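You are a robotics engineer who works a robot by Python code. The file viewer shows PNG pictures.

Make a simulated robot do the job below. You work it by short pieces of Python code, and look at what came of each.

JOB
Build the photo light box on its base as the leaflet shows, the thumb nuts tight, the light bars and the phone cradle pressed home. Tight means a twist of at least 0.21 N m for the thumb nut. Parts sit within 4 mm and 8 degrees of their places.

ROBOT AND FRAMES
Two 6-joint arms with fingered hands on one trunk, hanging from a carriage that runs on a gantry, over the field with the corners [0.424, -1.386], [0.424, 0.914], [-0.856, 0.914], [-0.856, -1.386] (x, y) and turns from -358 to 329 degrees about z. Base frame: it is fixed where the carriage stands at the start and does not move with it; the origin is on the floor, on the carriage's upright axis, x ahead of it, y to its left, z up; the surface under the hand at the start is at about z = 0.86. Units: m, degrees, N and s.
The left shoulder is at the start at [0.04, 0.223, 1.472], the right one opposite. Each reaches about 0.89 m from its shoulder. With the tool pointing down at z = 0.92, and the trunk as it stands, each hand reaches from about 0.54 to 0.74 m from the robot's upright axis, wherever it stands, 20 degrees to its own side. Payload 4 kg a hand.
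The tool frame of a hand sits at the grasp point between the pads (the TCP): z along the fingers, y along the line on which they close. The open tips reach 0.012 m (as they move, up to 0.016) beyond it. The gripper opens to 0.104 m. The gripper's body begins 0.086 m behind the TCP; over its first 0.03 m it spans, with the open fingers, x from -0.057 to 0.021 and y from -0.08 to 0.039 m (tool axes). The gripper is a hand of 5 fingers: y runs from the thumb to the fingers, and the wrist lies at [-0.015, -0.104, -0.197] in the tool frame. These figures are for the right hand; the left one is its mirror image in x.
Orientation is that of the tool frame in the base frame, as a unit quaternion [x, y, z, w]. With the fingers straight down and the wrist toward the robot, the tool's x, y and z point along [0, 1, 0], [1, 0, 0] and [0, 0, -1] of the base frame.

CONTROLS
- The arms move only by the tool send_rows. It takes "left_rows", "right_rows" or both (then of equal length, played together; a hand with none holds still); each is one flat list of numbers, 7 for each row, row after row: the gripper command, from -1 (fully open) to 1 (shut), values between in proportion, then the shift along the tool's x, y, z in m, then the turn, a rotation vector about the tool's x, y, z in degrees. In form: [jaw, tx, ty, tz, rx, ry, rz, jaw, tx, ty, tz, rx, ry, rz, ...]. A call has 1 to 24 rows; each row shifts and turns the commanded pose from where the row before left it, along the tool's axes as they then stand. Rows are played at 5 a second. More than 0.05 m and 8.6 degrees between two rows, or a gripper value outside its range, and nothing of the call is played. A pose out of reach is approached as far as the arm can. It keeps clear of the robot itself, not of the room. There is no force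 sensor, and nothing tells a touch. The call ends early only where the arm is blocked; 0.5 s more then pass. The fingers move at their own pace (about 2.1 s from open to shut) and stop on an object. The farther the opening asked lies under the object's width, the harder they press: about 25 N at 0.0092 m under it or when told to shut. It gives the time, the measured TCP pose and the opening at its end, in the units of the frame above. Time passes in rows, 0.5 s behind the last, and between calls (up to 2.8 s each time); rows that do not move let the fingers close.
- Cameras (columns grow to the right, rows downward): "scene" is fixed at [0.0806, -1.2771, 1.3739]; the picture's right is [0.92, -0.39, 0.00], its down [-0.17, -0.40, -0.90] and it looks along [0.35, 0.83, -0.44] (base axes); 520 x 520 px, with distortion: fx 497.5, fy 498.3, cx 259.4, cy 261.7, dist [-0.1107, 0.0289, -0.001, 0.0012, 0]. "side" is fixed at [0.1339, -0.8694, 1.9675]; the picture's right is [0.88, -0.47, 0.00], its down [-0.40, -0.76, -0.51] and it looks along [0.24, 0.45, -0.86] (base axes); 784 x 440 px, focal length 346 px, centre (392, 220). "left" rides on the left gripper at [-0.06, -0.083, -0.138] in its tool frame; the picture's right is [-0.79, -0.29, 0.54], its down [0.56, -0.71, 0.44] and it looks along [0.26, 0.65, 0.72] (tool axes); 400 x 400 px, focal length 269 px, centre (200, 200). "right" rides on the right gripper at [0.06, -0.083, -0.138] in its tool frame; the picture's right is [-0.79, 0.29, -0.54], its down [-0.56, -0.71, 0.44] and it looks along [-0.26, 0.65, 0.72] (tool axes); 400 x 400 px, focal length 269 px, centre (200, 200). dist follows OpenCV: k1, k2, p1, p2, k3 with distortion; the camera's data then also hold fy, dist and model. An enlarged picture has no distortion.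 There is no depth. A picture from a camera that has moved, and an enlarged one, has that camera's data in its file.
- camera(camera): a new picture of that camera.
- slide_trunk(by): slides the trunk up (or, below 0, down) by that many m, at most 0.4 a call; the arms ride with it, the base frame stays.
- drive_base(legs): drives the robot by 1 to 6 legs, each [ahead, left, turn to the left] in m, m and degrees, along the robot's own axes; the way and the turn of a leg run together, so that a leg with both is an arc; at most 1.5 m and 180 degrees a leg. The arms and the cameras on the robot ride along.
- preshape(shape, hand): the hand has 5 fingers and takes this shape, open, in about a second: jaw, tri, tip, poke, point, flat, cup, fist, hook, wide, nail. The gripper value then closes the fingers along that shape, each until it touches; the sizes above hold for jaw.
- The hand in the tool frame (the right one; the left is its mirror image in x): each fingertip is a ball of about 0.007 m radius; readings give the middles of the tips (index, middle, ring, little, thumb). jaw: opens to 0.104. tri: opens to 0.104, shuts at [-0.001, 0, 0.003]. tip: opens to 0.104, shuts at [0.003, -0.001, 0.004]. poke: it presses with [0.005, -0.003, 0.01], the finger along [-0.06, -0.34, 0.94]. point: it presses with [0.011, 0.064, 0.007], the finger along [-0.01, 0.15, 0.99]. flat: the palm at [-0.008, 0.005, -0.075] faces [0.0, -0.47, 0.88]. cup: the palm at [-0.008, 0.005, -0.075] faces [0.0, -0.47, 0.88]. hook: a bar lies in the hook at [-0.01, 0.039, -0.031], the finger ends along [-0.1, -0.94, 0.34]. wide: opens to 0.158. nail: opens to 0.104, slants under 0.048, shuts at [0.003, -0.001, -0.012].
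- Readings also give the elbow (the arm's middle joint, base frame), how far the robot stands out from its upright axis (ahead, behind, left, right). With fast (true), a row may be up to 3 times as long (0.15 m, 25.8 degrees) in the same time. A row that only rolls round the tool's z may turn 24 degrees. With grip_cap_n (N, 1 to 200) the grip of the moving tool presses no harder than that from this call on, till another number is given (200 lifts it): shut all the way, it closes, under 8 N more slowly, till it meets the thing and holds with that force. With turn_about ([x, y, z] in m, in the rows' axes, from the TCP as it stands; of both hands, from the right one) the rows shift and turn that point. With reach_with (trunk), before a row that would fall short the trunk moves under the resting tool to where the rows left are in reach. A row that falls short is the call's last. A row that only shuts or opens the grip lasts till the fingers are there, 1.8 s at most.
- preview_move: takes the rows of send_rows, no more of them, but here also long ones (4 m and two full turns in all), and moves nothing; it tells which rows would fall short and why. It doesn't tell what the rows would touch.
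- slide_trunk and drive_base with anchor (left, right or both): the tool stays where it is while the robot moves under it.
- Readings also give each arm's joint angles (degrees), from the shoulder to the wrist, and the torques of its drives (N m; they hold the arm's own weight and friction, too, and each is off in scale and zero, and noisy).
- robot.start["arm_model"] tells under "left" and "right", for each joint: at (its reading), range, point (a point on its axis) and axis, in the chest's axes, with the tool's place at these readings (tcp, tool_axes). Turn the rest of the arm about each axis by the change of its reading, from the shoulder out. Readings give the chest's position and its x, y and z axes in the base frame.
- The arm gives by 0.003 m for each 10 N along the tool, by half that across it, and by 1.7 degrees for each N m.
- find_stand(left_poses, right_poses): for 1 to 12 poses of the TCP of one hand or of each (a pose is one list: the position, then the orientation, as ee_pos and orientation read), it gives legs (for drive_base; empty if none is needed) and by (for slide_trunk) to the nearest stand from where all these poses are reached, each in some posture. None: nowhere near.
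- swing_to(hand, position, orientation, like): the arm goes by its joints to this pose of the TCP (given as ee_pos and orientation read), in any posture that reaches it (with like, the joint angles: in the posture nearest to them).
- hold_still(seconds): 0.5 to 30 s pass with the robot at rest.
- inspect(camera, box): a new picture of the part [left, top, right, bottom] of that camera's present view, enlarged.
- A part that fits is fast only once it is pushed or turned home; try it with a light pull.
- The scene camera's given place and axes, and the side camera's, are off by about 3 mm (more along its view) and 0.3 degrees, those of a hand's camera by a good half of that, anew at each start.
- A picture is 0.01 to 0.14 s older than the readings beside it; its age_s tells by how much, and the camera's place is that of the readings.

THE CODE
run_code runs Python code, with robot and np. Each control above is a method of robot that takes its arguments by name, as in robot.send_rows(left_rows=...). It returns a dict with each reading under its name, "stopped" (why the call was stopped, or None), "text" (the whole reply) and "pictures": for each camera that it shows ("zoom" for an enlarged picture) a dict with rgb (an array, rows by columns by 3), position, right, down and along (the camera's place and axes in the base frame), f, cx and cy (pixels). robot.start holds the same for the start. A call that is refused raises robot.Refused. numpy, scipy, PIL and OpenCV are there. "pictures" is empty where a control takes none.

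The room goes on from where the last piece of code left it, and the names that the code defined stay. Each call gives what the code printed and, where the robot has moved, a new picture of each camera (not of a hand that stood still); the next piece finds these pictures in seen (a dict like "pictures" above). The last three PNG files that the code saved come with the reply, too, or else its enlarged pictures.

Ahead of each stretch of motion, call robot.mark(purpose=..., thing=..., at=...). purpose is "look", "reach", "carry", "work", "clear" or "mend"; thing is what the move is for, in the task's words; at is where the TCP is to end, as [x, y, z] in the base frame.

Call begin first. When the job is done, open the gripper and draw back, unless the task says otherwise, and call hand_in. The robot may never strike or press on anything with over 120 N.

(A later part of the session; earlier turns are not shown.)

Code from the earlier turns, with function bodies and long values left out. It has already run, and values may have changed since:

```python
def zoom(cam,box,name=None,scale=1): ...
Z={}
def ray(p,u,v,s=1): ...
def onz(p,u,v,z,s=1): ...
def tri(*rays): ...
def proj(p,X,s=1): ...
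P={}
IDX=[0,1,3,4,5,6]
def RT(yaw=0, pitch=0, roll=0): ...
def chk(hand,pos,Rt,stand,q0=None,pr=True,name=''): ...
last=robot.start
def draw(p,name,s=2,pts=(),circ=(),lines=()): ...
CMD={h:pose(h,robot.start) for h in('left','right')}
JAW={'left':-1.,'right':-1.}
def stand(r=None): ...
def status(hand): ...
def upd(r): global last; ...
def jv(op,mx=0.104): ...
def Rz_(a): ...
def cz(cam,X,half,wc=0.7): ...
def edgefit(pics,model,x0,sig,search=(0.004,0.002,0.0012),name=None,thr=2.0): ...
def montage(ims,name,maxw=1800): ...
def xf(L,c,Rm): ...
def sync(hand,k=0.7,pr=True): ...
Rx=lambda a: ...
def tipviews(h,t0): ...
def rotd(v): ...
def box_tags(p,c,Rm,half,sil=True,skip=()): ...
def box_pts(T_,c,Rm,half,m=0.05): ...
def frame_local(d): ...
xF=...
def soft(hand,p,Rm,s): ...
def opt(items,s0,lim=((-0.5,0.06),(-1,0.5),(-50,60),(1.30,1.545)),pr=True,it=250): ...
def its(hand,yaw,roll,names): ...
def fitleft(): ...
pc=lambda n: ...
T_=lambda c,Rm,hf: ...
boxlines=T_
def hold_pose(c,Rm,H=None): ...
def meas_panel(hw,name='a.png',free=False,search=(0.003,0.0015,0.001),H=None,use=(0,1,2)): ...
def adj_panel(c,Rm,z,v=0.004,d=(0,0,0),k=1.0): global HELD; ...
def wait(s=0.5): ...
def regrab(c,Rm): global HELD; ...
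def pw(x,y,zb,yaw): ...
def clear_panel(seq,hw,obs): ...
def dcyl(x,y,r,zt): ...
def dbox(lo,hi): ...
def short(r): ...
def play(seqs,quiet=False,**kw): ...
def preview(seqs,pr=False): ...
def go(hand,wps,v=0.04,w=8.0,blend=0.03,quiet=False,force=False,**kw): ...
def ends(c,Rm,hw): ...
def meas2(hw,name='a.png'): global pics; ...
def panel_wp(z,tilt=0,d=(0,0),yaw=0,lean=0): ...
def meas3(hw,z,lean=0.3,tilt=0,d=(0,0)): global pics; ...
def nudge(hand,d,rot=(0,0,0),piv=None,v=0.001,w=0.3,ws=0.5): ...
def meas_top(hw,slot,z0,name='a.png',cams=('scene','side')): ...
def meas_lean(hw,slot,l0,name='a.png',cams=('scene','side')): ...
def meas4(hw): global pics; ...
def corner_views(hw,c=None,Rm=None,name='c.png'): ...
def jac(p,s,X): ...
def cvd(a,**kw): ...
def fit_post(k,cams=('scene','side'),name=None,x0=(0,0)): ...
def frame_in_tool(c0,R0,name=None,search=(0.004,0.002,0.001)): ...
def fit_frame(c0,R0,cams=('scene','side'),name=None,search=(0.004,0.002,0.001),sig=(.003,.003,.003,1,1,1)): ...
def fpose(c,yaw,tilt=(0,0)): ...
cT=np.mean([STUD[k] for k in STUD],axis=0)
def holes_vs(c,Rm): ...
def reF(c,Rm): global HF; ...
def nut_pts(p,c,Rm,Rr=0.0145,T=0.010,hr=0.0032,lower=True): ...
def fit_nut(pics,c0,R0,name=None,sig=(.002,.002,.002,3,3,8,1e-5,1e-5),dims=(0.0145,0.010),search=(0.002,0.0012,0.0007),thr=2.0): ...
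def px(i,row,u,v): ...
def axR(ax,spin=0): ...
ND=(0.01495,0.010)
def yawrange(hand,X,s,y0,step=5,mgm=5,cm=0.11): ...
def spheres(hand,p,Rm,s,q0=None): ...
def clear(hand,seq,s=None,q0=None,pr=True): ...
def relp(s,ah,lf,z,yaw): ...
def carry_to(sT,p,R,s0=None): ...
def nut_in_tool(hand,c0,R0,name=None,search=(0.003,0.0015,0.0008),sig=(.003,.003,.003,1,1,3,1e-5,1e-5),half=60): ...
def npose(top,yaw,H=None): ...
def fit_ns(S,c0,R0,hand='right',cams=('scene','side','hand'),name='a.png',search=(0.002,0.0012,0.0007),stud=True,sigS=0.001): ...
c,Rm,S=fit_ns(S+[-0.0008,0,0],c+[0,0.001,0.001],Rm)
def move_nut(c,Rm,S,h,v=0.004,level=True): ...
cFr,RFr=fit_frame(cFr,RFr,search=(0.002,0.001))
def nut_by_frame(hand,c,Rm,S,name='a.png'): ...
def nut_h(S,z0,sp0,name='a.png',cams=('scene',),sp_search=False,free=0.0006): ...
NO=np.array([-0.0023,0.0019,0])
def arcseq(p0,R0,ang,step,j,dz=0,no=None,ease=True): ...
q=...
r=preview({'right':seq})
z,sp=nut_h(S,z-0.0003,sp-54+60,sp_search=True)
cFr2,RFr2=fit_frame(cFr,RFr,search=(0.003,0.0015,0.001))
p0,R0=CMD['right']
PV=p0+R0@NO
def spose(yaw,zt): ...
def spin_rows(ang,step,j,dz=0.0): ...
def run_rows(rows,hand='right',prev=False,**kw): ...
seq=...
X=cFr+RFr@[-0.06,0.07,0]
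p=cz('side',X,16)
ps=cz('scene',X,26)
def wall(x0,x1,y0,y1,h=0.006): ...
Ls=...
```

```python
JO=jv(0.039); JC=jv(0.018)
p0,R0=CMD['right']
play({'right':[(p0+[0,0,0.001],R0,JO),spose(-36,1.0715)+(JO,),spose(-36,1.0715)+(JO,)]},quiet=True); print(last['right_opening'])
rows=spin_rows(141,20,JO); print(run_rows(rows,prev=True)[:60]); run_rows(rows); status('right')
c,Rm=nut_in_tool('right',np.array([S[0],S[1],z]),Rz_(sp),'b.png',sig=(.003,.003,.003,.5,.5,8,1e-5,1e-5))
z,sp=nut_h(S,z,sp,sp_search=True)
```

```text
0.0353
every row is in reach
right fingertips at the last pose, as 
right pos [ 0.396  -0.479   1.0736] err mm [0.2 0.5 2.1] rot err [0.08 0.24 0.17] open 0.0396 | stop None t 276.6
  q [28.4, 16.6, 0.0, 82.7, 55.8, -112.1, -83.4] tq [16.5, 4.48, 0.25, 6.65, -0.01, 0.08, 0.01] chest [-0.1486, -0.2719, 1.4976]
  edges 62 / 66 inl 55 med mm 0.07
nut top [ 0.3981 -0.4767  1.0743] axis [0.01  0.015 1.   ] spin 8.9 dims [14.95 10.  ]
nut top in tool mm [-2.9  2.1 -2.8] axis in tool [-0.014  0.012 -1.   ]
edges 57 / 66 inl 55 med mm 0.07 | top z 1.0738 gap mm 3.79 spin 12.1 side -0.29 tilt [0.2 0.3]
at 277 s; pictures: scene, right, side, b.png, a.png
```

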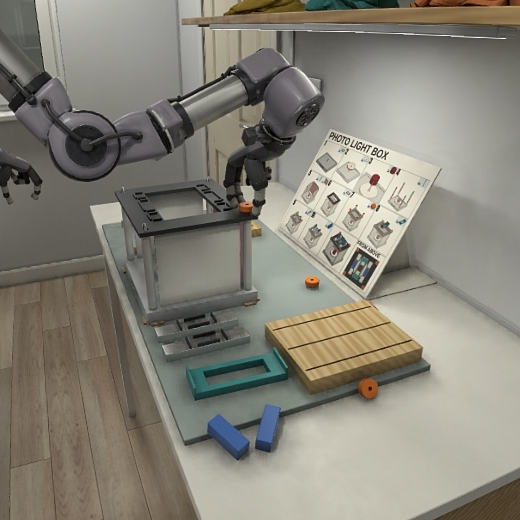

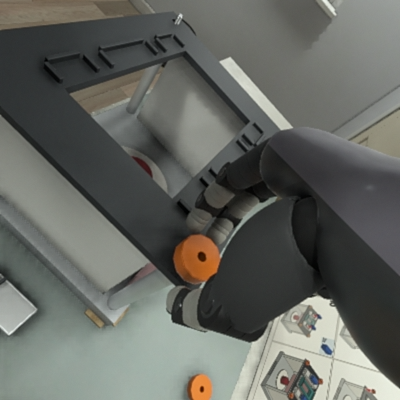

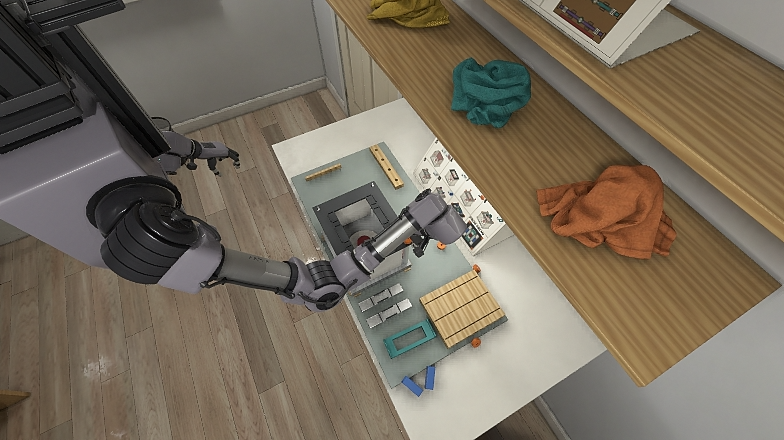

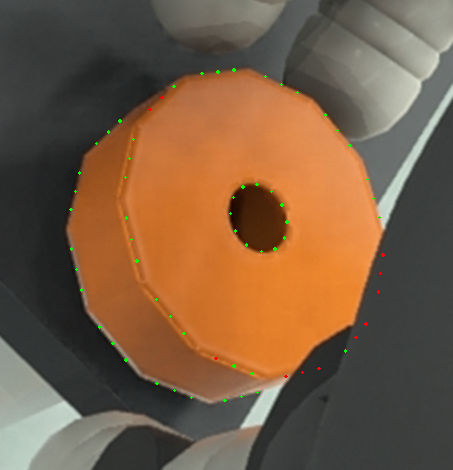

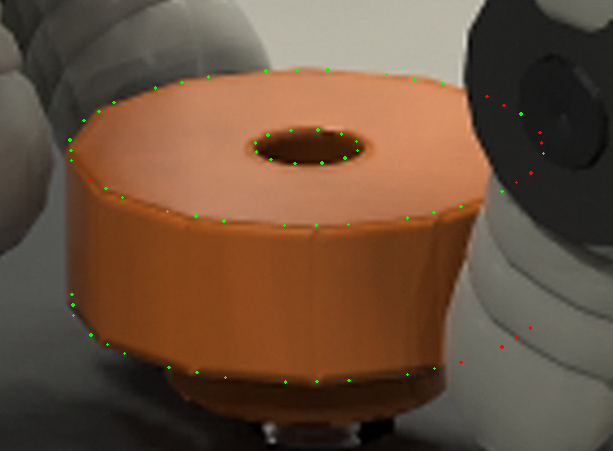

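```python
rows=[[JC,0,0,0,0,0,0]]+spin_rows(-141,15,JC,dz=-0.001)
run_rows(rows,grip_cap_n=14); status('right'); print(last['right_fingertips'])
z,sp=nut_h(S,z-0.0005,sp+9,sp_search=True)
c,Rm=nut_in_tool('right',np.array([S[0],S[1],z]),Rz_(sp),'b.png',sig=(.003,.003,.003,.5,.5,8,1e-5,1e-5))
```

```text
right pos [ 0.3984 -0.4738  1.0729] err mm [1.1 0.3 2.4] rot err [-0.05 -0.67 -0.36] open 0.0255 | stop None t 280.1
  q [10.6, -10.7, 0.0, 98.6, -35.9, -80.6, 41.4] tq [11.23, -1.61, 0.26, 6.13, -1.11, 0.32, 0.0] chest [-0.1485, -0.2719, 1.4976]
[[0.0074, 0.0177, 0.0034], [-0.0102, 0.0187, 0.0036], [-0.0261, -0.0053, -0.0665], [-0.0428, -0.0071, -0.0698], [-0.0007, -0.0175, 0.0024]]
edges 61 / 66 inl 60 med mm 0.05 | top z 1.0732 gap mm 3.19 spin 23.2 side -0.92 tilt [ 0.5 -0.3]
  edges 50 / 66 inl 34 med mm 0.26
nut top [ 0.4005 -0.4847  1.0623] axis [0.062 0.17  0.983] spin 18.5 dims [14.95 10.  ]
nut top in tool mm [-6.8  8.8  8.2] axis in tool [ 0.174 -0.05  -0.983]
at 280 s; pictures: scene, right, side, a.png, b.png
```

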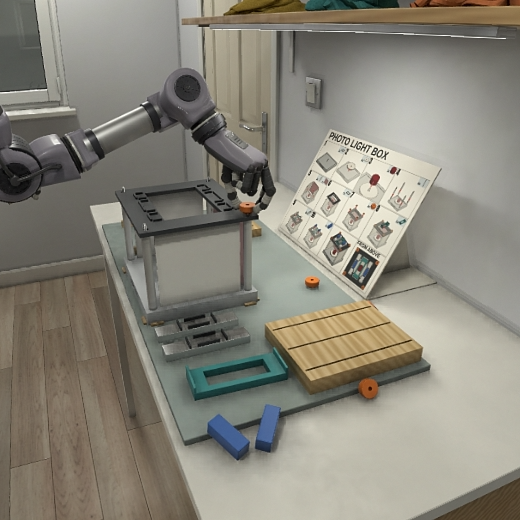

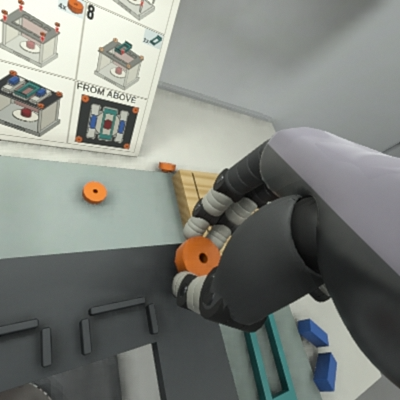

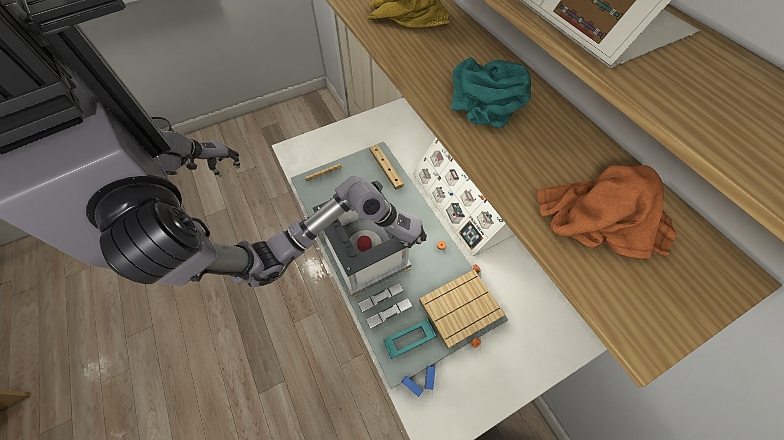

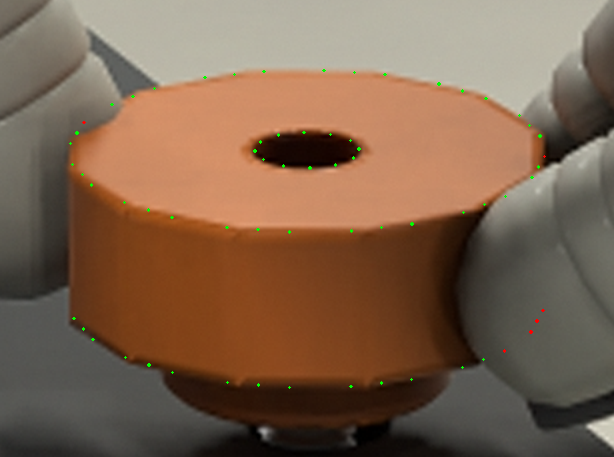

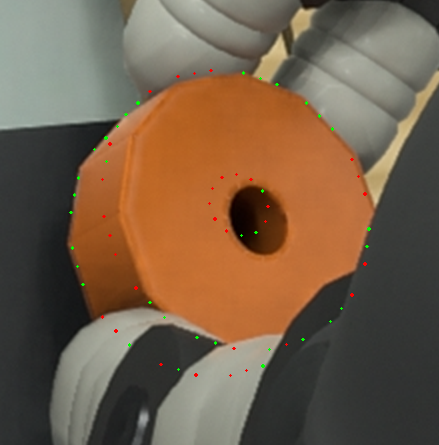

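```python
def cycle(ztop,ang=141,cap=14,step=15,JCl=None,dn=0.001):
    JCl=JC if JCl is None else JCl
    zc=CMD['right'][0][2]; z1=ztop-ZOFF
    rows=[[JO,0,0,0,0,0,0]]+spin_rows(ang,22,JO,dz=z1-zc)+[[JCl,0,0,0,0,0,0]]+spin_rows(-ang,step,JCl,dz=-dn)
    if len(rows)<=24: run_rows(rows,grip_cap_n=cap)
    else:
        k=len(spin_rows(ang,22,JO))+2; run_rows(rows[:k],grip_cap_n=cap); run_rows(rows[k:])
ZOFF=0.0024
for i in range(4):
    if z-1.070<0.0011: break
    cycle(z); print(last['clock'],last['right_opening'],last['right_ee_pos'],last['right_joint torques'][4:],end=' ')
    z,sp=nut_h(S,z-0.0005,sp+9,sp_search=True)
cFr2,RFr2=fit_frame(cFr,RFr,search=(0.003,0.0015,0.001)); holes_vs(cFr2,RFr2)
```

```text
286.6 0.0241 [0.3966, -0.4746, 1.0724] [-1.1, 0.32, -0.03] edges 59 / 66 inl 59 med mm 0.03 | top z 1.0738 gap mm 3.81 spin 5.4 side -0.64 tilt [0.4 0.2]
293.1 0.0252 [0.3989, -0.4744, 1.0721] [-1.11, 0.32, 0.04] edges 63 / 66 inl 61 med mm 0.06 | top z 1.0735 gap mm 3.52 spin 17.4 side -1.33 tilt [ 1.  -0.3]
299.8 0.0223 [0.397, -0.4733, 1.0718] [-1.27, 0.58, 0.06] edges 65 / 66 inl 65 med mm 0.05 | top z 1.0731 gap mm 3.15 spin 22.8 side 0.99 tilt [ 0.  -0.4]
306.3 0.0218 [0.3979, -0.4742, 1.0711] [-1.11, 0.27, -0.02] edges 62 / 66 inl 60 med mm 0.03 | top z 1.0736 gap mm 3.58 spin 3.9 side -0.27 tilt [ 0.1 -0. ]
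  edges 174 / 176 inl 153 med mm 0.07
  edges 138 / 176 inl 96 med mm 0.15
hFL [ -0.8  -0.8 -18.2]  hBL [ -1.2   1.7 -18. ]  hFR [  2.1  -1.2 -17.8]  hBR [  1.8   1.2 -17.5]  rot [-0.03 -0.06  0.78]
at 306 s; pictures: scene, right, side, a.png
```

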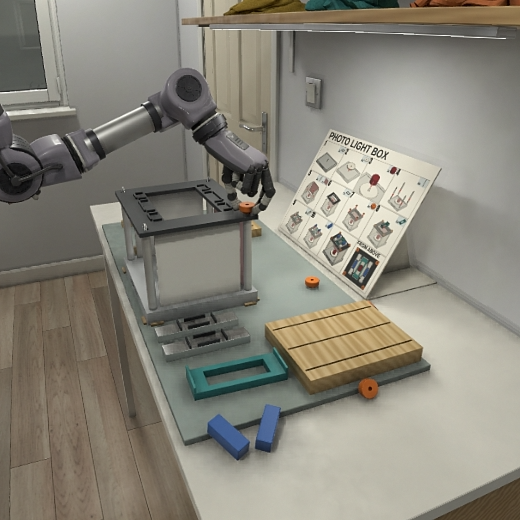

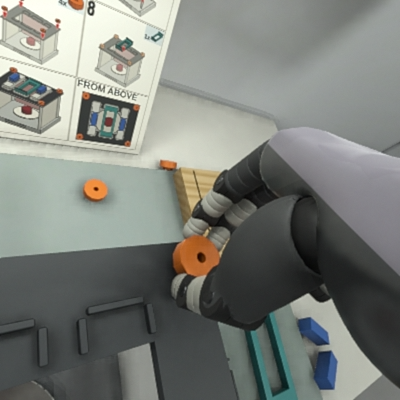

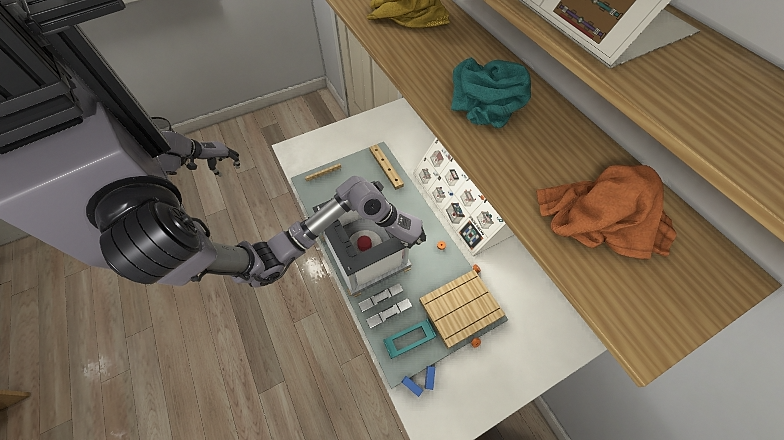

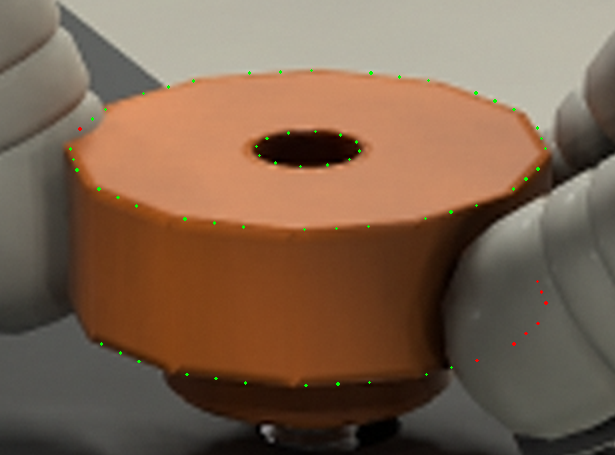

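```python
ims=[]
for box in ([383,160,443,220],[335,195,385,245]):
    ims.append(draw(zoom('scene',box),None,1.7))
montage(ims,'a.png')
ims=[draw(cz('scene',S+[0,0,-0.008],8),None,1.7),draw(cz('scene',np.array([0.398,-0.476,0.90]),8),None,1.7)]
montage(ims,'b.png')
print([k for k in P.keys()],[k for k in Z.keys()])
```

```text
['hFL', 'hBL', 'hFR', 'hBR', 'cFL', 'cFR', 'cBR', 'disc', 'knob', 'nut1', 'nut2', 'f1', 'f2', 'f3', 'f4', 'fc1', 'fc2', 'fc3', 'fc4', 'fc4b', 'fc3b', 'b1a', 'b1b', 'b1c', 'b1d', 'b2a', 'b2b', 'b2c', 'b2d', 'cw1', 'cw2', 'cw3', 'cw4', 'cc1', 'cc2', 'cc3', 'cc4', 'mat1', 'mat2', 'A1', 'A2', 'A3', 'A4', 'B1', 'B2', 'B3', 'B4', 'p1a', 'p1b', 'p2a', 'p2b', 'p3a', 'p3b', 'p3c', 'rk1', 'rk2', 'rk3', 'n3', 'post4', 'post3', 'post2', 'post1', 'post1s', 'post4s', 'pin', 'prk1', 'prk2', 'sBR1', 'sF', 'cF', 'wl'] ['s_frame', 't_frame', 't_posts', 's_base', 't_base', 'r0', 's_r', 't_r', 's_p', 's_n3', 't_n3', 't_n4', 's_top', 's_posts', 's_pin', 't_pin', 'r1', 's2', 'r2', 't2', 'r3', 'pa', 'pb', 'pc', 'pd', 'l1', 'l2', 'l3']
at 306 s; pictures: a.png, b.png
```

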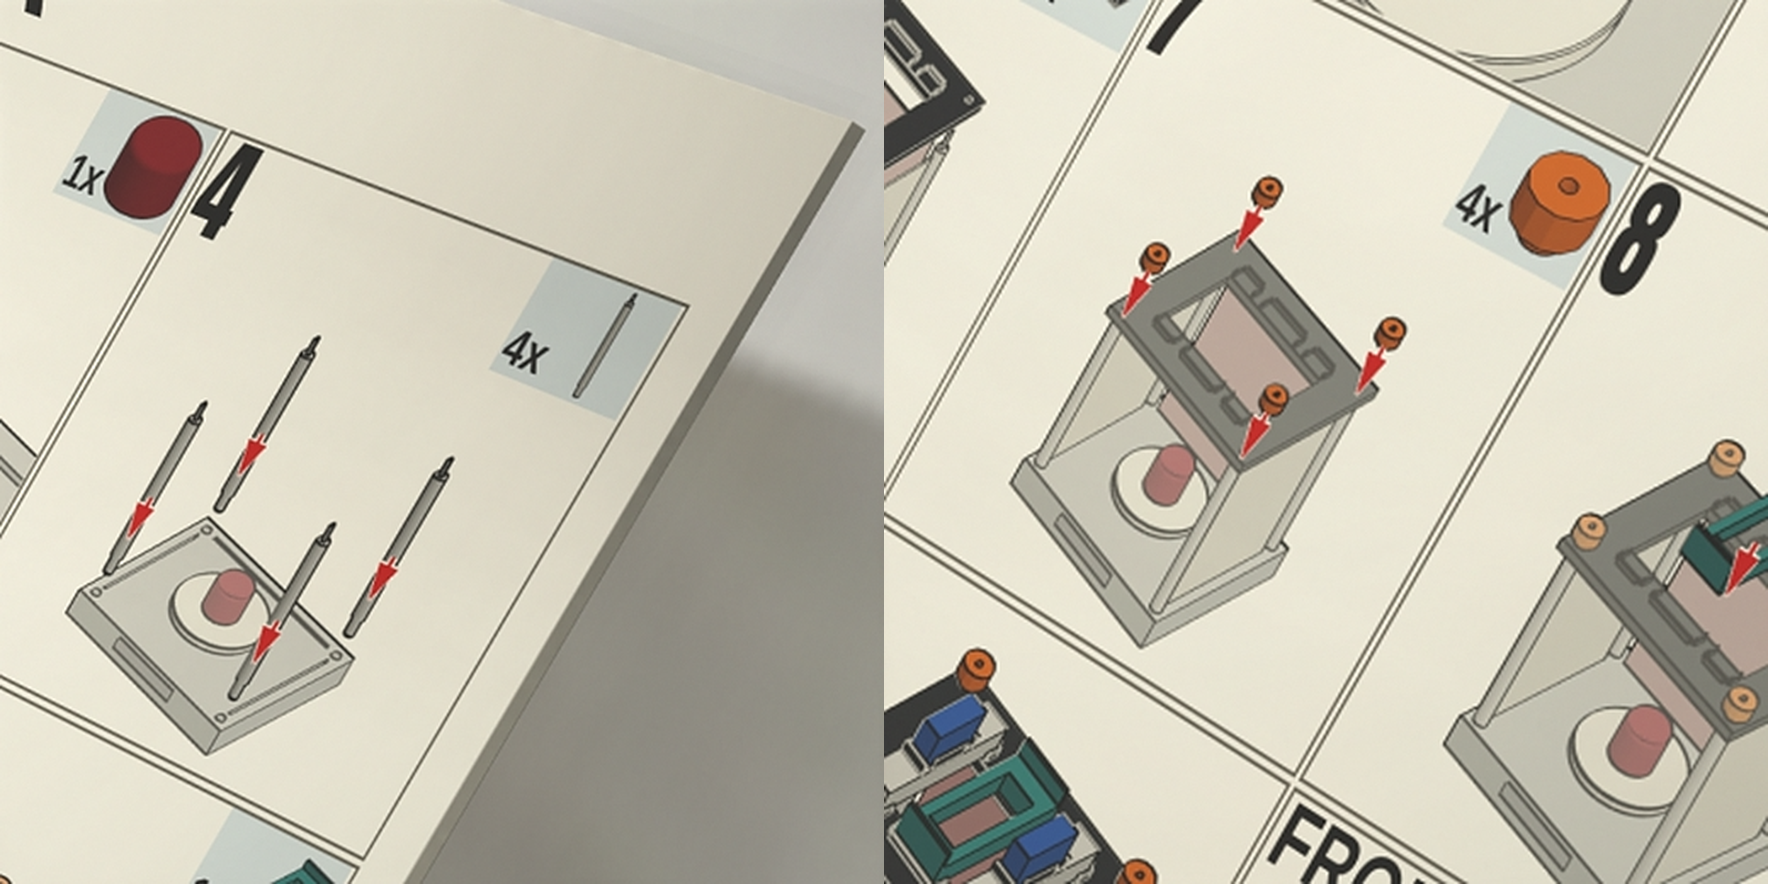

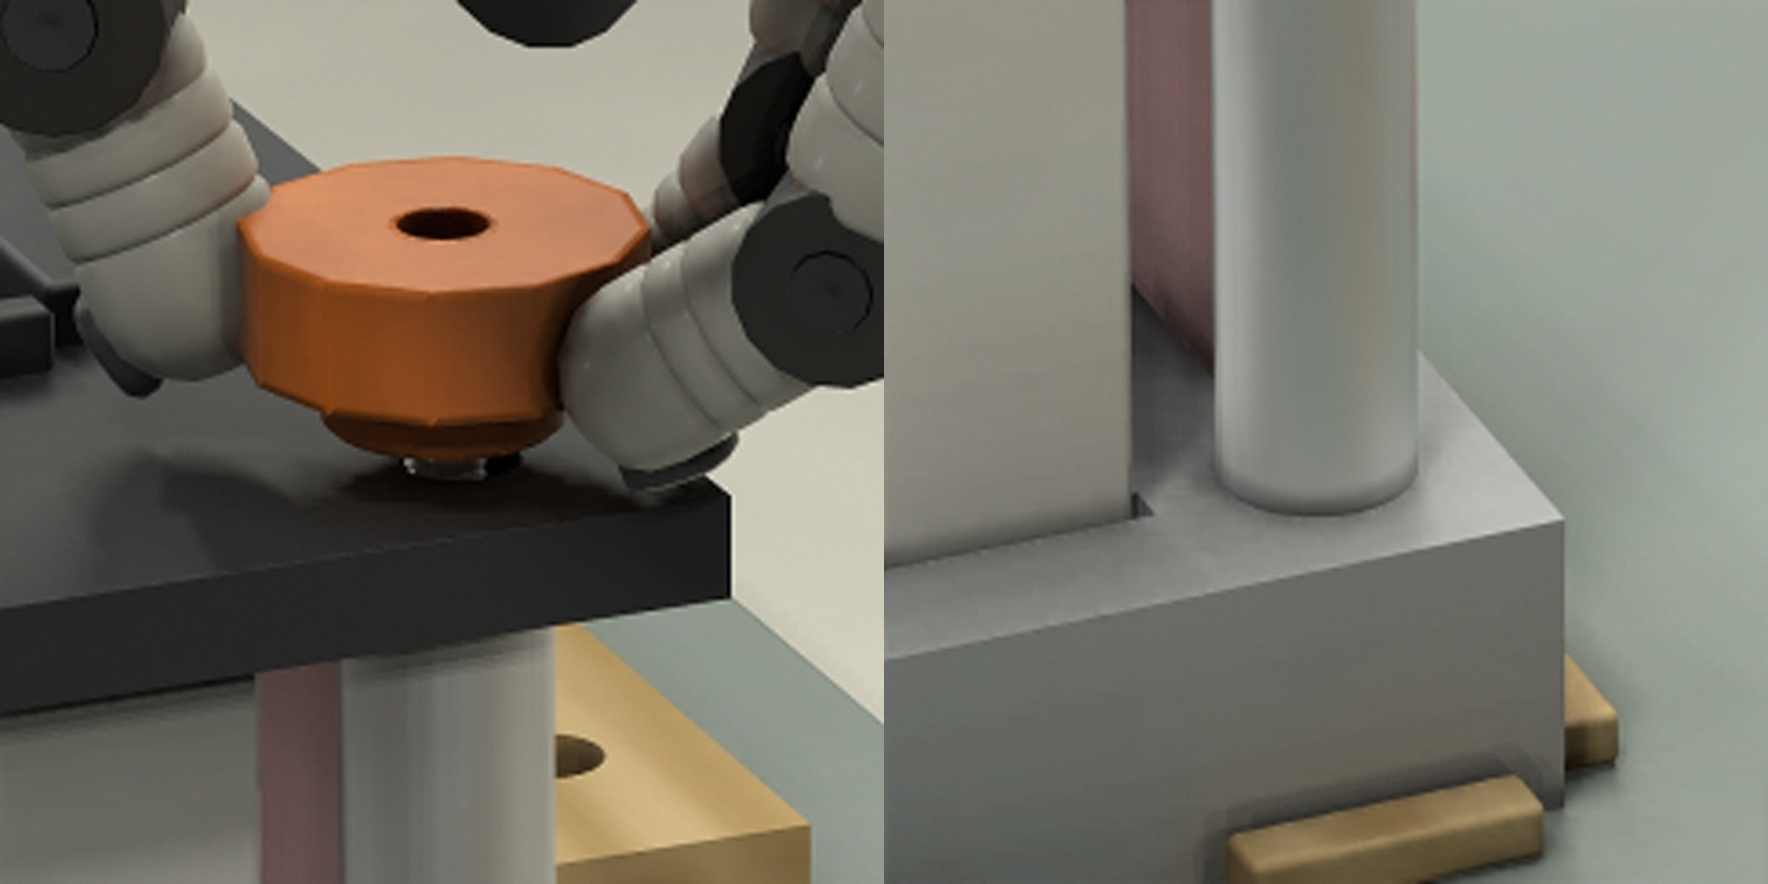

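```python
a0=[cz('scene',S+[0,0,-0.008],8),cz('scene',np.array([0.398,-0.476,0.90]),8)]
tq0=np.array(last['right_joint torques'])
nudge('right',[0,0,0.004],v=0.0015,ws=0); status('right'); print(np.array(last['right_joint torques'])-tq0)
a1=[cz('scene',S+[0,0,-0.008],8),cz('scene',np.array([0.398,-0.476,0.90]),8)]
montage([draw(a1[0],None,1.7),draw(a1[1],None,1.7)],'b.png')
```

```text
right pos [ 0.3971 -0.4728  1.0731] err mm [-0.2  1.3 -0.6] rot err [ 0.2   0.1  -0.15] open 0.0219 | stop None t 307.5
  q [11.0, -10.6, 0.0, 98.7, -35.3, -81.7, 40.8] tq [12.96, -0.75, 0.23, 8.55, -1.4, 0.7, 0.01] chest [-0.1486, -0.2718, 1.4976]
[ 1.29  1.07 -0.04  2.13 -0.29  0.43  0.03]
at 308 s; pictures: scene, side, b.png
```

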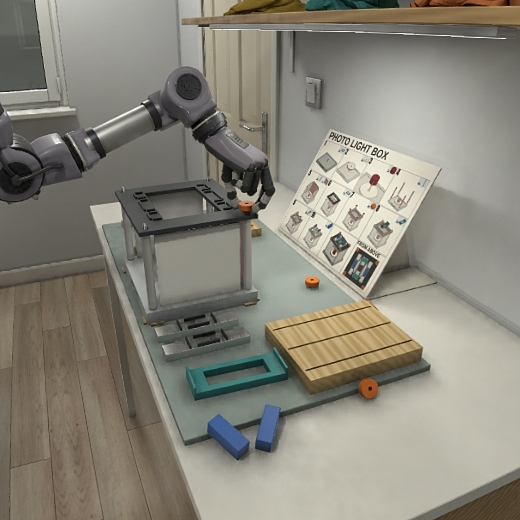

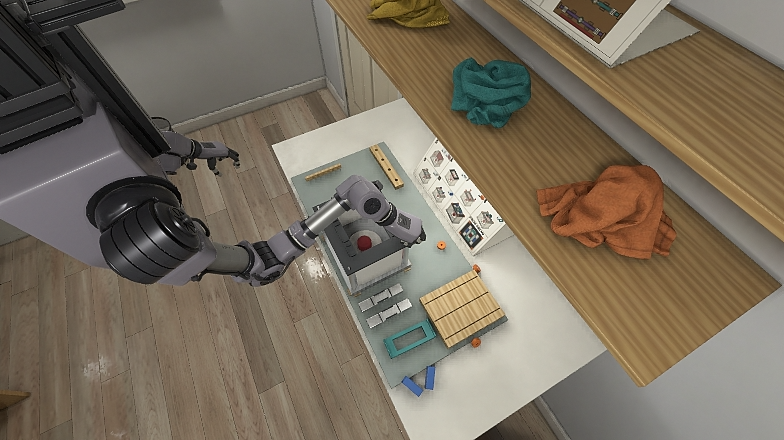

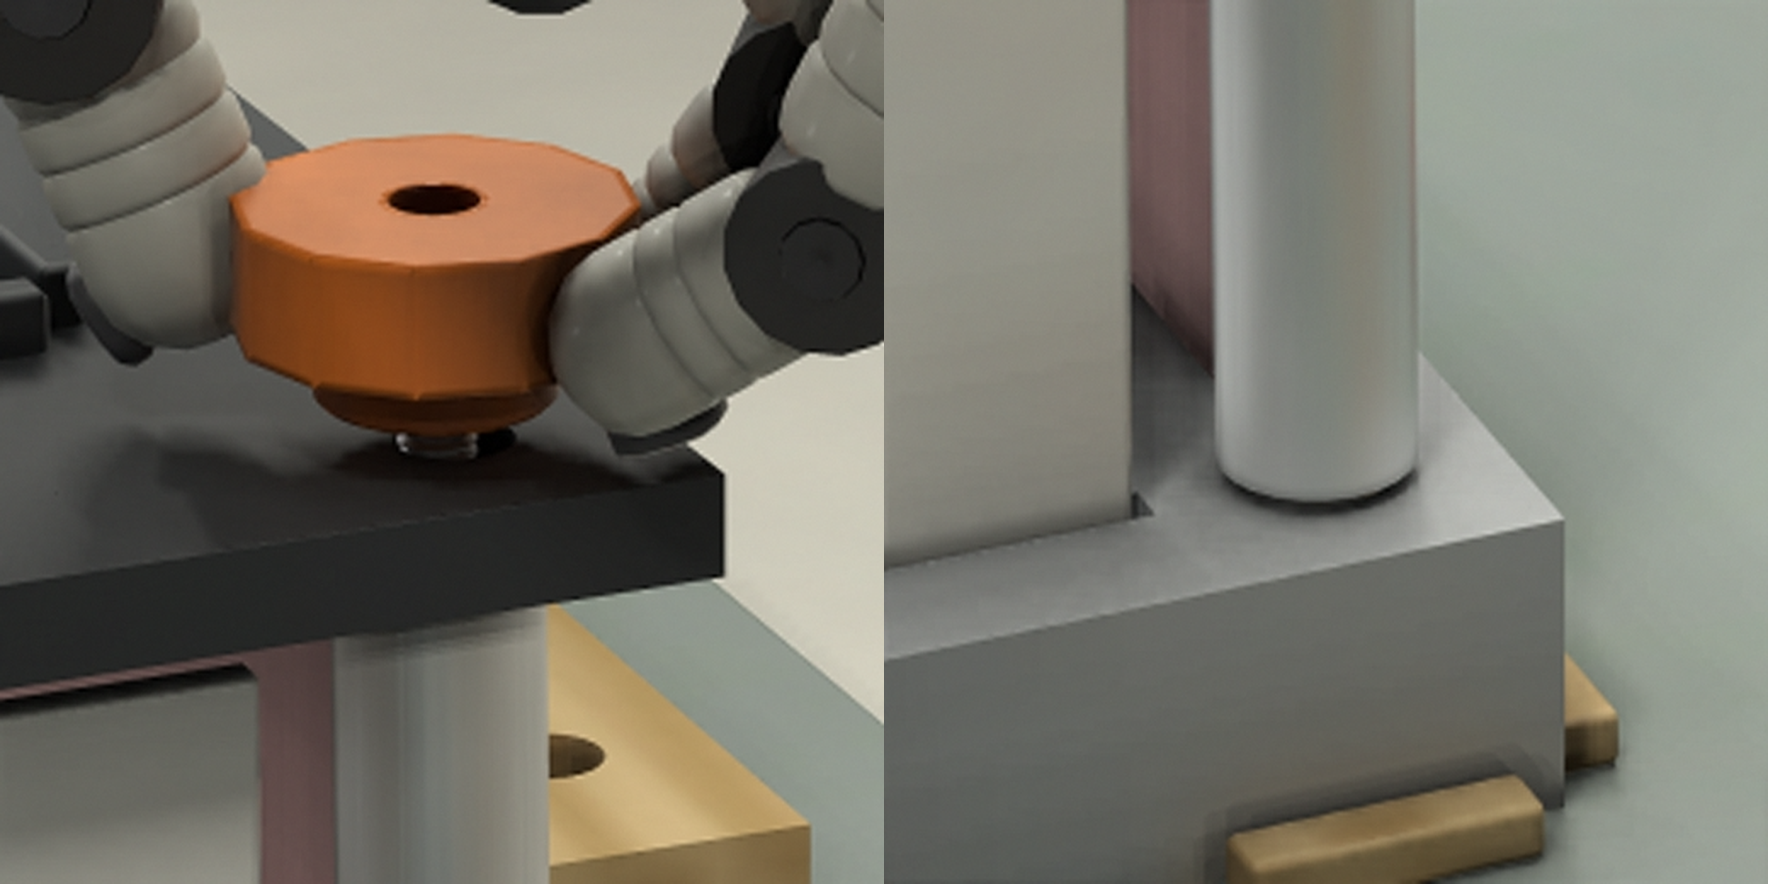

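```python
import io,contextlib
def nut_m(S,z0,sp0,name='a.png',hand='right'):
    """scene (nut) + hand camera (nut and frame edges)"""
    c0=np.array([S[0],S[1],z0]); global cFr,RFr
    with contextlib.redirect_stdout(io.StringIO()):
        cFr,RFr=fit_frame(cFr,RFr,search=(0.003,0.0015,0.001))
        z1,sp1=nut_h(S,z0,sp0,name=None,sp_search=True,free=0.0015)
        f=cz(hand,CMD[hand][0],200,0.6); L=xf(frame_local(xF[6:]),cFr,RFr); fr=(L[0]-f['position'])@f['along']>0.05; L=(L[0][fr],L[1][fr])
        x=edgefit([f],lambda x,p:(L[0]+x,L[1]),np.zeros(3),[.002]*3,search=(0.004,0.002,0.0008))
        f2=cz(hand,c0,60,0.6)
        for k in('right','down','along'): f2[k]=f[k]
        f2['position']=f['position']-x; ps=cz('scene',c0-[0,0,0.008],14)
    with contextlib.redirect_stdout(io.StringIO()) as o:
        c,Rm=fit_nut([ps,f2],[S[0],S[1],z1],Rz_(sp1),sig=(.002,.002,.002,.7,.7,3,1e-5,1e-5),dims=ND,search=(0.003,0.002,0.001,0.0006),name=name)
    gap=(c-cFr)@RFr[:,2]-0.015; spn=np.degrees(np.arctan2(Rm[1,0],Rm[0,0]))%30
    w=o.getvalue().split(); print('inl',w[5],w[14],'nut',np.round(c,4),'gap mm',round(gap*1e3,2),'spin',round(spn,1),'| frame',np.round((cFr-cT)[:2]*1e3,1),round(cFr[2],4),round(np.degrees(np.arctan2(RFr[1,0],RFr[0,0]))-90,2)); return c,spn,gap
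def cycle(ztop,ang=141,cap=25,step=15,press=0.006,side=(0,0),JCl=None,zoff=0.001):
    JCl=jv(0.012) if JCl is None else JCl
    p,R=CMD['right']; pv=p+R@NO; d=R.T@(np.array([PV[0],PV[1],ztop-zoff])-pv)
    R1=R@rotd([0,0,-ang]); d1=R1.T@np.array([side[0],side[1],-press])
    rows=[[JAW['right'],*d,0,0,0],[JO,0,0,0,0,0,0]]+spin_rows(ang,22,JO)+[[JCl,0,0,0,0,0,0],[JCl,*d1,0,0,0]]
    run_rows(rows,grip_cap_n=cap) if len(rows)+len(spin_rows(-ang,step,JCl))>24 else None
    run_rows(([] if len(rows)+len(spin_rows(-ang,step,JCl))>24 else rows)+spin_rows(-ang,step,JCl),grip_cap_n=cap)
c,sp,gap=nut_m(S,1.075,sp)
cycle(1.0737); status('right'); print(last['right_fingertips'])
c,sp,gap=nut_m(S,1.0733,sp+9)
```

```text
inl 53 49 nut [ 0.3977 -0.4774  1.076 ] gap mm 4.63 spin 3.2 | frame [0.2 0.9] 1.0557 0.69
right pos [ 0.4004 -0.473   1.0716] err mm [3.1 1.1 4.9] rot err [ 0.16 -0.31 -0.25] open 0.0209 | stop None t 314.5
  q [10.9, -10.5, 0.0, 98.1, -35.6, -80.8, 41.2] tq [7.79, -1.71, 0.2, 4.38, -0.29, -0.14, -0.08] chest [-0.1482, -0.2719, 1.4976]
[[0.0065, 0.0181, 0.0039], [-0.0097, 0.0181, 0.0035], [-0.0273, -0.0043, -0.0652], [-0.043, -0.0065, -0.0714], [0.0, -0.0166, 0.0009]]
inl 57 55 nut [ 0.4013 -0.4766  1.0733] gap mm 3.1 spin 13.3 | frame [1.5 0.1] 1.0551 0.91
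at 314 s; pictures: scene, side, a.png
```

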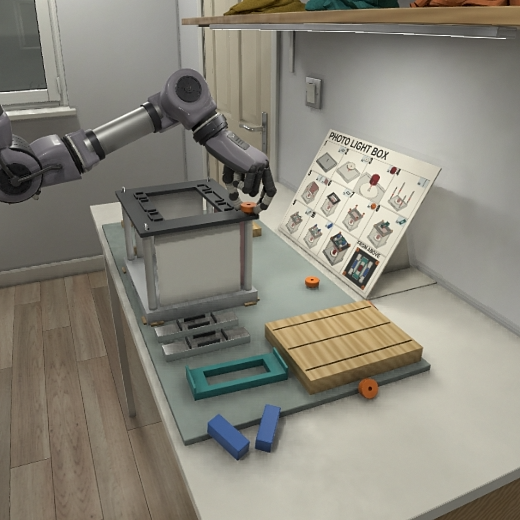

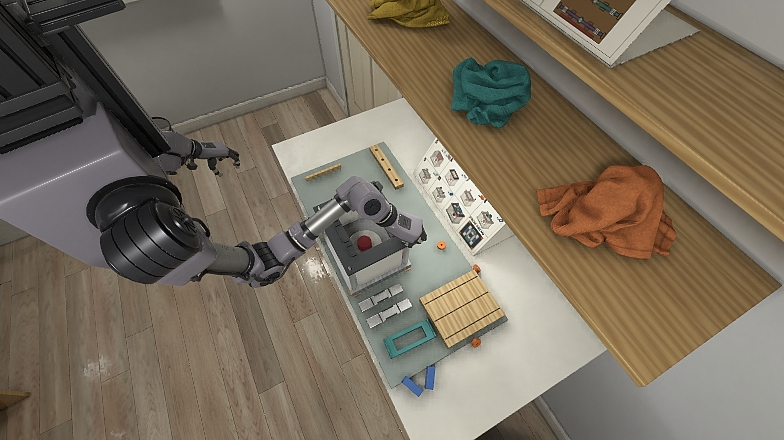

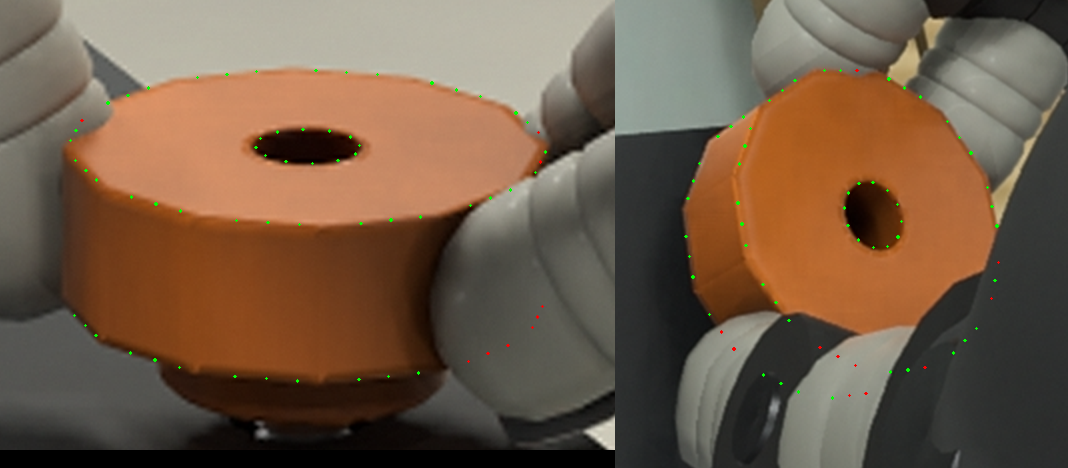

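```python
cycle(1.0732,side=(-0.001,0)); status('right'); print(last['right_fingertips'])
c,sp,gap=nut_m(S,1.0728,sp+9)
```

```text
right pos [ 0.3978 -0.473   1.0695] err mm [1.5 1.1 3.3] rot err [-0.05 -0.15  0.  ] open 0.0201 | stop None t 321.5
  q [10.7, -10.6, 0.0, 98.2, -35.7, -80.7, 40.9] tq [9.09, -2.35, 0.32, 4.71, -0.55, -0.31, -0.03] chest [-0.1482, -0.272, 1.4976]
[[0.0068, 0.0142, 0.003], [-0.0097, 0.0181, 0.0035], [-0.0266, -0.0058, -0.0663], [-0.043, -0.0065, -0.0714], [-0.0011, -0.0195, 0.0018]]
inl 62 29 nut [ 0.3963 -0.4769  1.0724] gap mm 2.17 spin 25.5 | frame [-1.5 -0.2] 1.0552 0.07
at 321 s; pictures: scene, side, a.png
```

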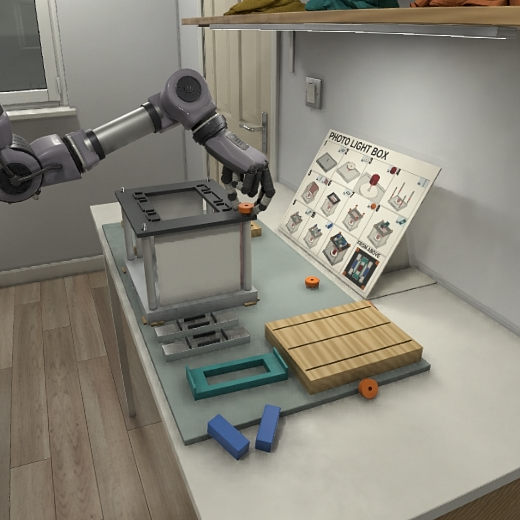

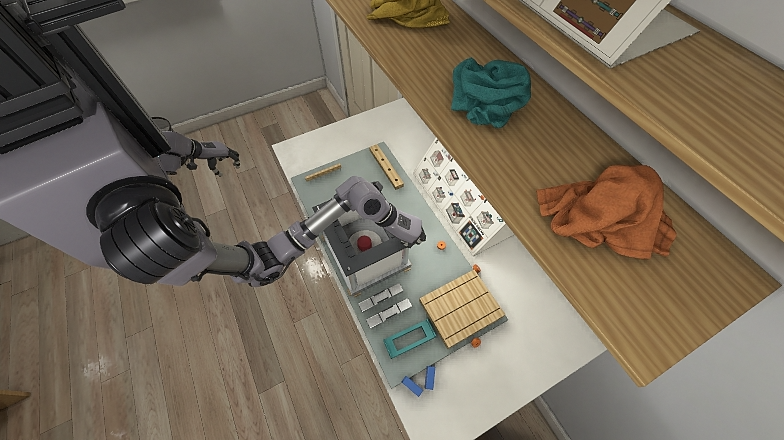

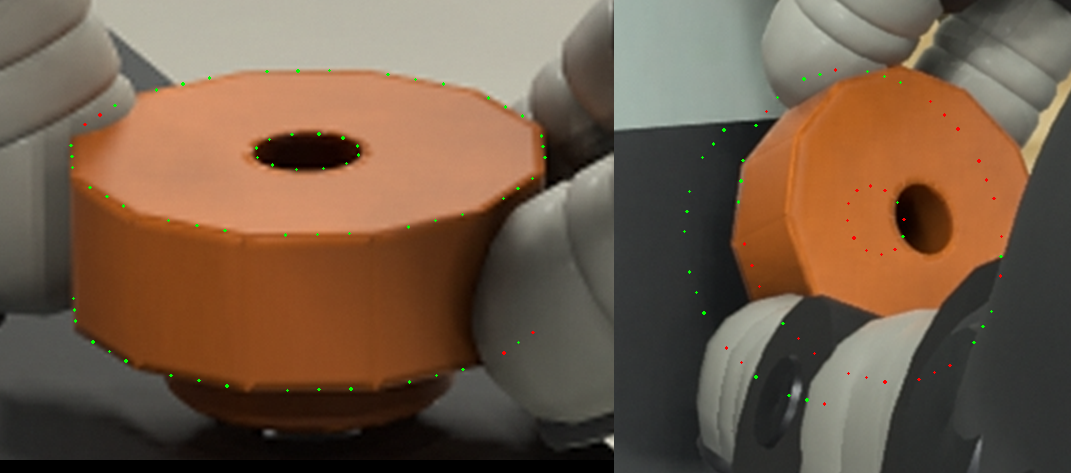

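```python
from scipy import ndimage as ndi
def hole_px(p,X):
    im=p['rgb'].astype(float); r,g,b=im[...,0],im[...,1],im[...,2]
    orange=(r>1.35*g)&(r>1.8*b); sc=p['f']/((X-p['position'])@p['along']); u0,v0=proj(p,X)
    yy,xx=np.mgrid[:im.shape[0],:im.shape[1]]; near=np.hypot(xx-u0,yy-v0)<0.009*sc
    top=np.percentile(r[orange&near],70); dark=(r<0.55*top)
    lab,n=ndi.label(dark); best=None
    for i in range(1,n+1):
        m=lab==i; A=m.sum()
        if A<3e-6*sc*sc or A>60e-6*sc*sc: continue
        ring=ndi.binary_dilation(m,iterations=4)&~ndi.binary_dilation(m,iterations=1)
        if orange[ring].mean()<0.8: continue
        cy,cx=ndi.center_of_mass(m); d=np.hypot(cx-u0,cy-v0)
        if best is None or d<best[0]: best=(d,cx+.5,cy+.5)
    return None if best is None else best[1:]
def nut_m(S,z0,sp0,name='a.png',hand='right'):
    c0=np.array([S[0],S[1],z0]); global cFr,RFr
    with contextlib.redirect_stdout(io.StringIO()):
        cFr,RFr=fit_frame(cFr,RFr,search=(0.004,0.002,0.001))
        f=cz(hand,CMD[hand][0],200,0.3); L=xf(frame_local(xF[6:]),cFr,RFr); fr=(L[0]-f['position'])@f['along']>0.05; L=(L[0][fr],L[1][fr])
        x=edgefit([f],lambda x,p:(L[0]+x,L[1]),np.zeros(3),[.002]*3,search=(0.004,0.002,0.0008))
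        f2=cz(hand,c0,60,0.3)
        for k in('right','down','along'): f2[k]=f[k]
        f2['position']=f['position']-x; ps=cz('scene',c0-[0,0,0.008],14)
    h1,h2=hole_px(ps,c0),hole_px(f2,c0)
    if h1 and h2: c0,e=tri(ray(ps,*h1,1),ray(f2,*h2,1))
    elif h2: c0=onz(f2,*h2,z0)
    best=None
    for sp1 in(sp0,sp0+10,sp0+20):
        with contextlib.redirect_stdout(io.StringIO()) as o:
            c,Rm=fit_nut([ps,f2],c0,Rz_(sp1),sig=(.002,.002,.002,1,1,5,1e-5,1e-5),dims=ND,search=(0.0015,0.001,0.0006),name=name)
        w=o.getvalue().split(); sc=int(w[5])+int(w[14])-30*(float(w[8])+float(w[17]))
        if best is None or sc>best[0]: best=(sc,c,Rm,w)
    sc,c,Rm,w=best
    gap=(c-cFr)@RFr[:,2]-0.015; spn=np.degrees(np.arctan2(Rm[1,0],Rm[0,0]))%30
    print('inl',w[5],w[14],'nut',np.round(c,4),'gap mm',round(gap*1e3,2),'spin',round(spn,1),'tilt',np.round(np.degrees(Rm[:2,2]),1),'| frame',np.round((cFr-cT)[:2]*1e3,1),round(cFr[2],4),round(np.degrees(np.arctan2(RFr[1,0],RFr[0,0]))-90,2),'cam',np.round(x*1e3,1)); return c,spn,gap
c,sp,gap=nut_m(S,1.0728,sp); holes_vs(cFr,RFr)
montage([draw(cz('scene',S+[0,0,-0.008],8),None,1.7),draw(cz('scene',np.array([0.398,-0.476,0.90]),8),None,1.7)],'b.png')
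```

```text
inl 50 45 nut [ 0.3952 -0.4817  1.0741] gap mm 3.92 spin 22.2 tilt [-1.4 -0.1] | frame [-1.6 -0.2] 1.0551 -0.03 cam [-1.1  2.8 -1.2]
hFL [ -1.3   0.  -18.1]  hBL [ -1.7   0.1 -17.8]  hFR [ -1.5  -0.4 -17.9]  hBR [ -1.8  -0.5 -17.5]  rot [ 0.01 -0.09  0.02]
at 321 s; pictures: a.png, b.png
```

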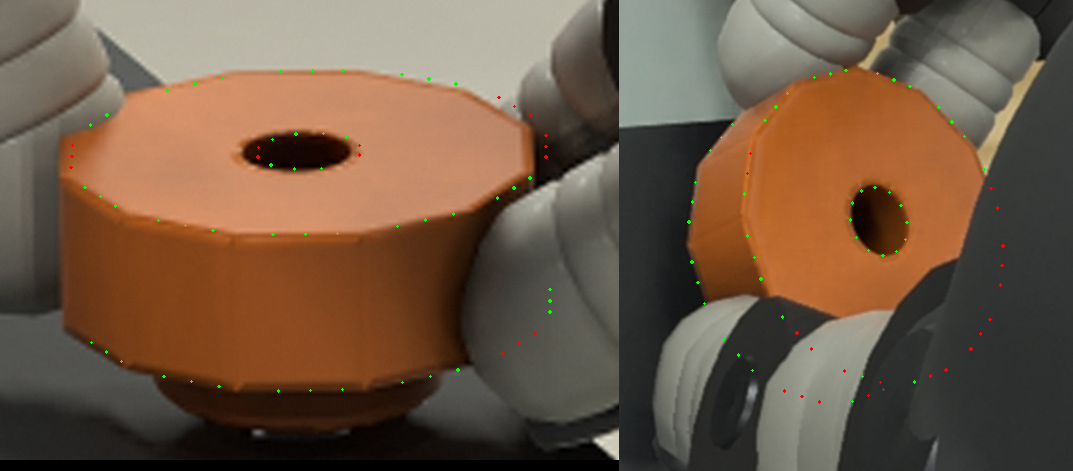

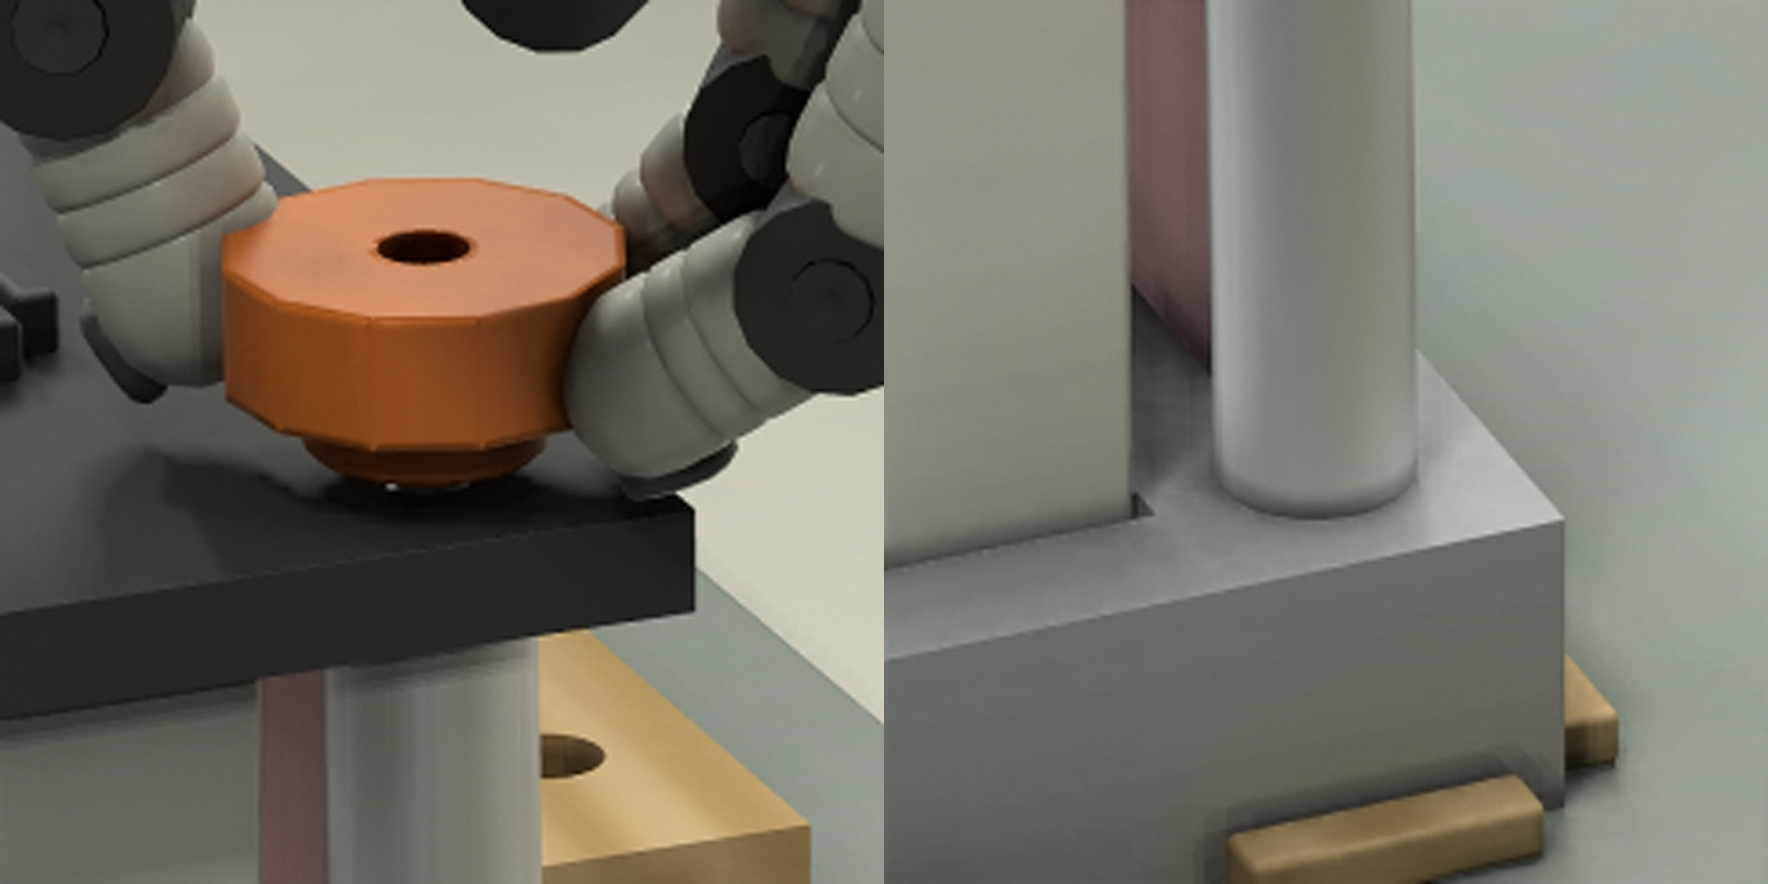

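```python
def gapview(S,name='b.png'):
    montage([draw(cz('scene',S+[0,0,-0.006],8),None,1.7),draw(cz('right',S+[0,0,0.005],60),None,2.2)],name)
NO=np.array([-0.0012,0.0015,0]); PV=np.array([0.3970,-0.4768,0])
cycle(1.0726,cap=20,press=0.0055); status('right'); print(last['right_fingertips'])
c,sp,gap=nut_m(S,1.072,sp+9); gapview(S)
```

```text
right pos [ 0.3976 -0.4741  1.0715] err mm [1.1 0.8 5.4] rot err [-0.1  -0.31 -0.25] open 0.0214 | stop None t 328.4
  q [10.5, -10.4, 0.0, 98.4, -35.6, -80.7, 41.1] tq [8.76, -1.84, 0.16, 4.95, -0.42, -0.24, -0.06] chest [-0.1477, -0.2718, 1.4977]
[[0.0072, 0.017, 0.0036], [-0.0099, 0.0171, 0.0045], [-0.0263, -0.0041, -0.0646], [-0.0427, -0.0071, -0.07], [-0.0005, -0.0192, 0.0027]]
inl 50 53 nut [ 0.3971 -0.4801  1.0737] gap mm 3.58 spin 29.8 tilt [-0.8  0.2] | frame [-1.   0.4] 1.055 0.31 cam [-0.2  3.1  0.1]
at 328 s; pictures: scene, side, a.png, b.png
```

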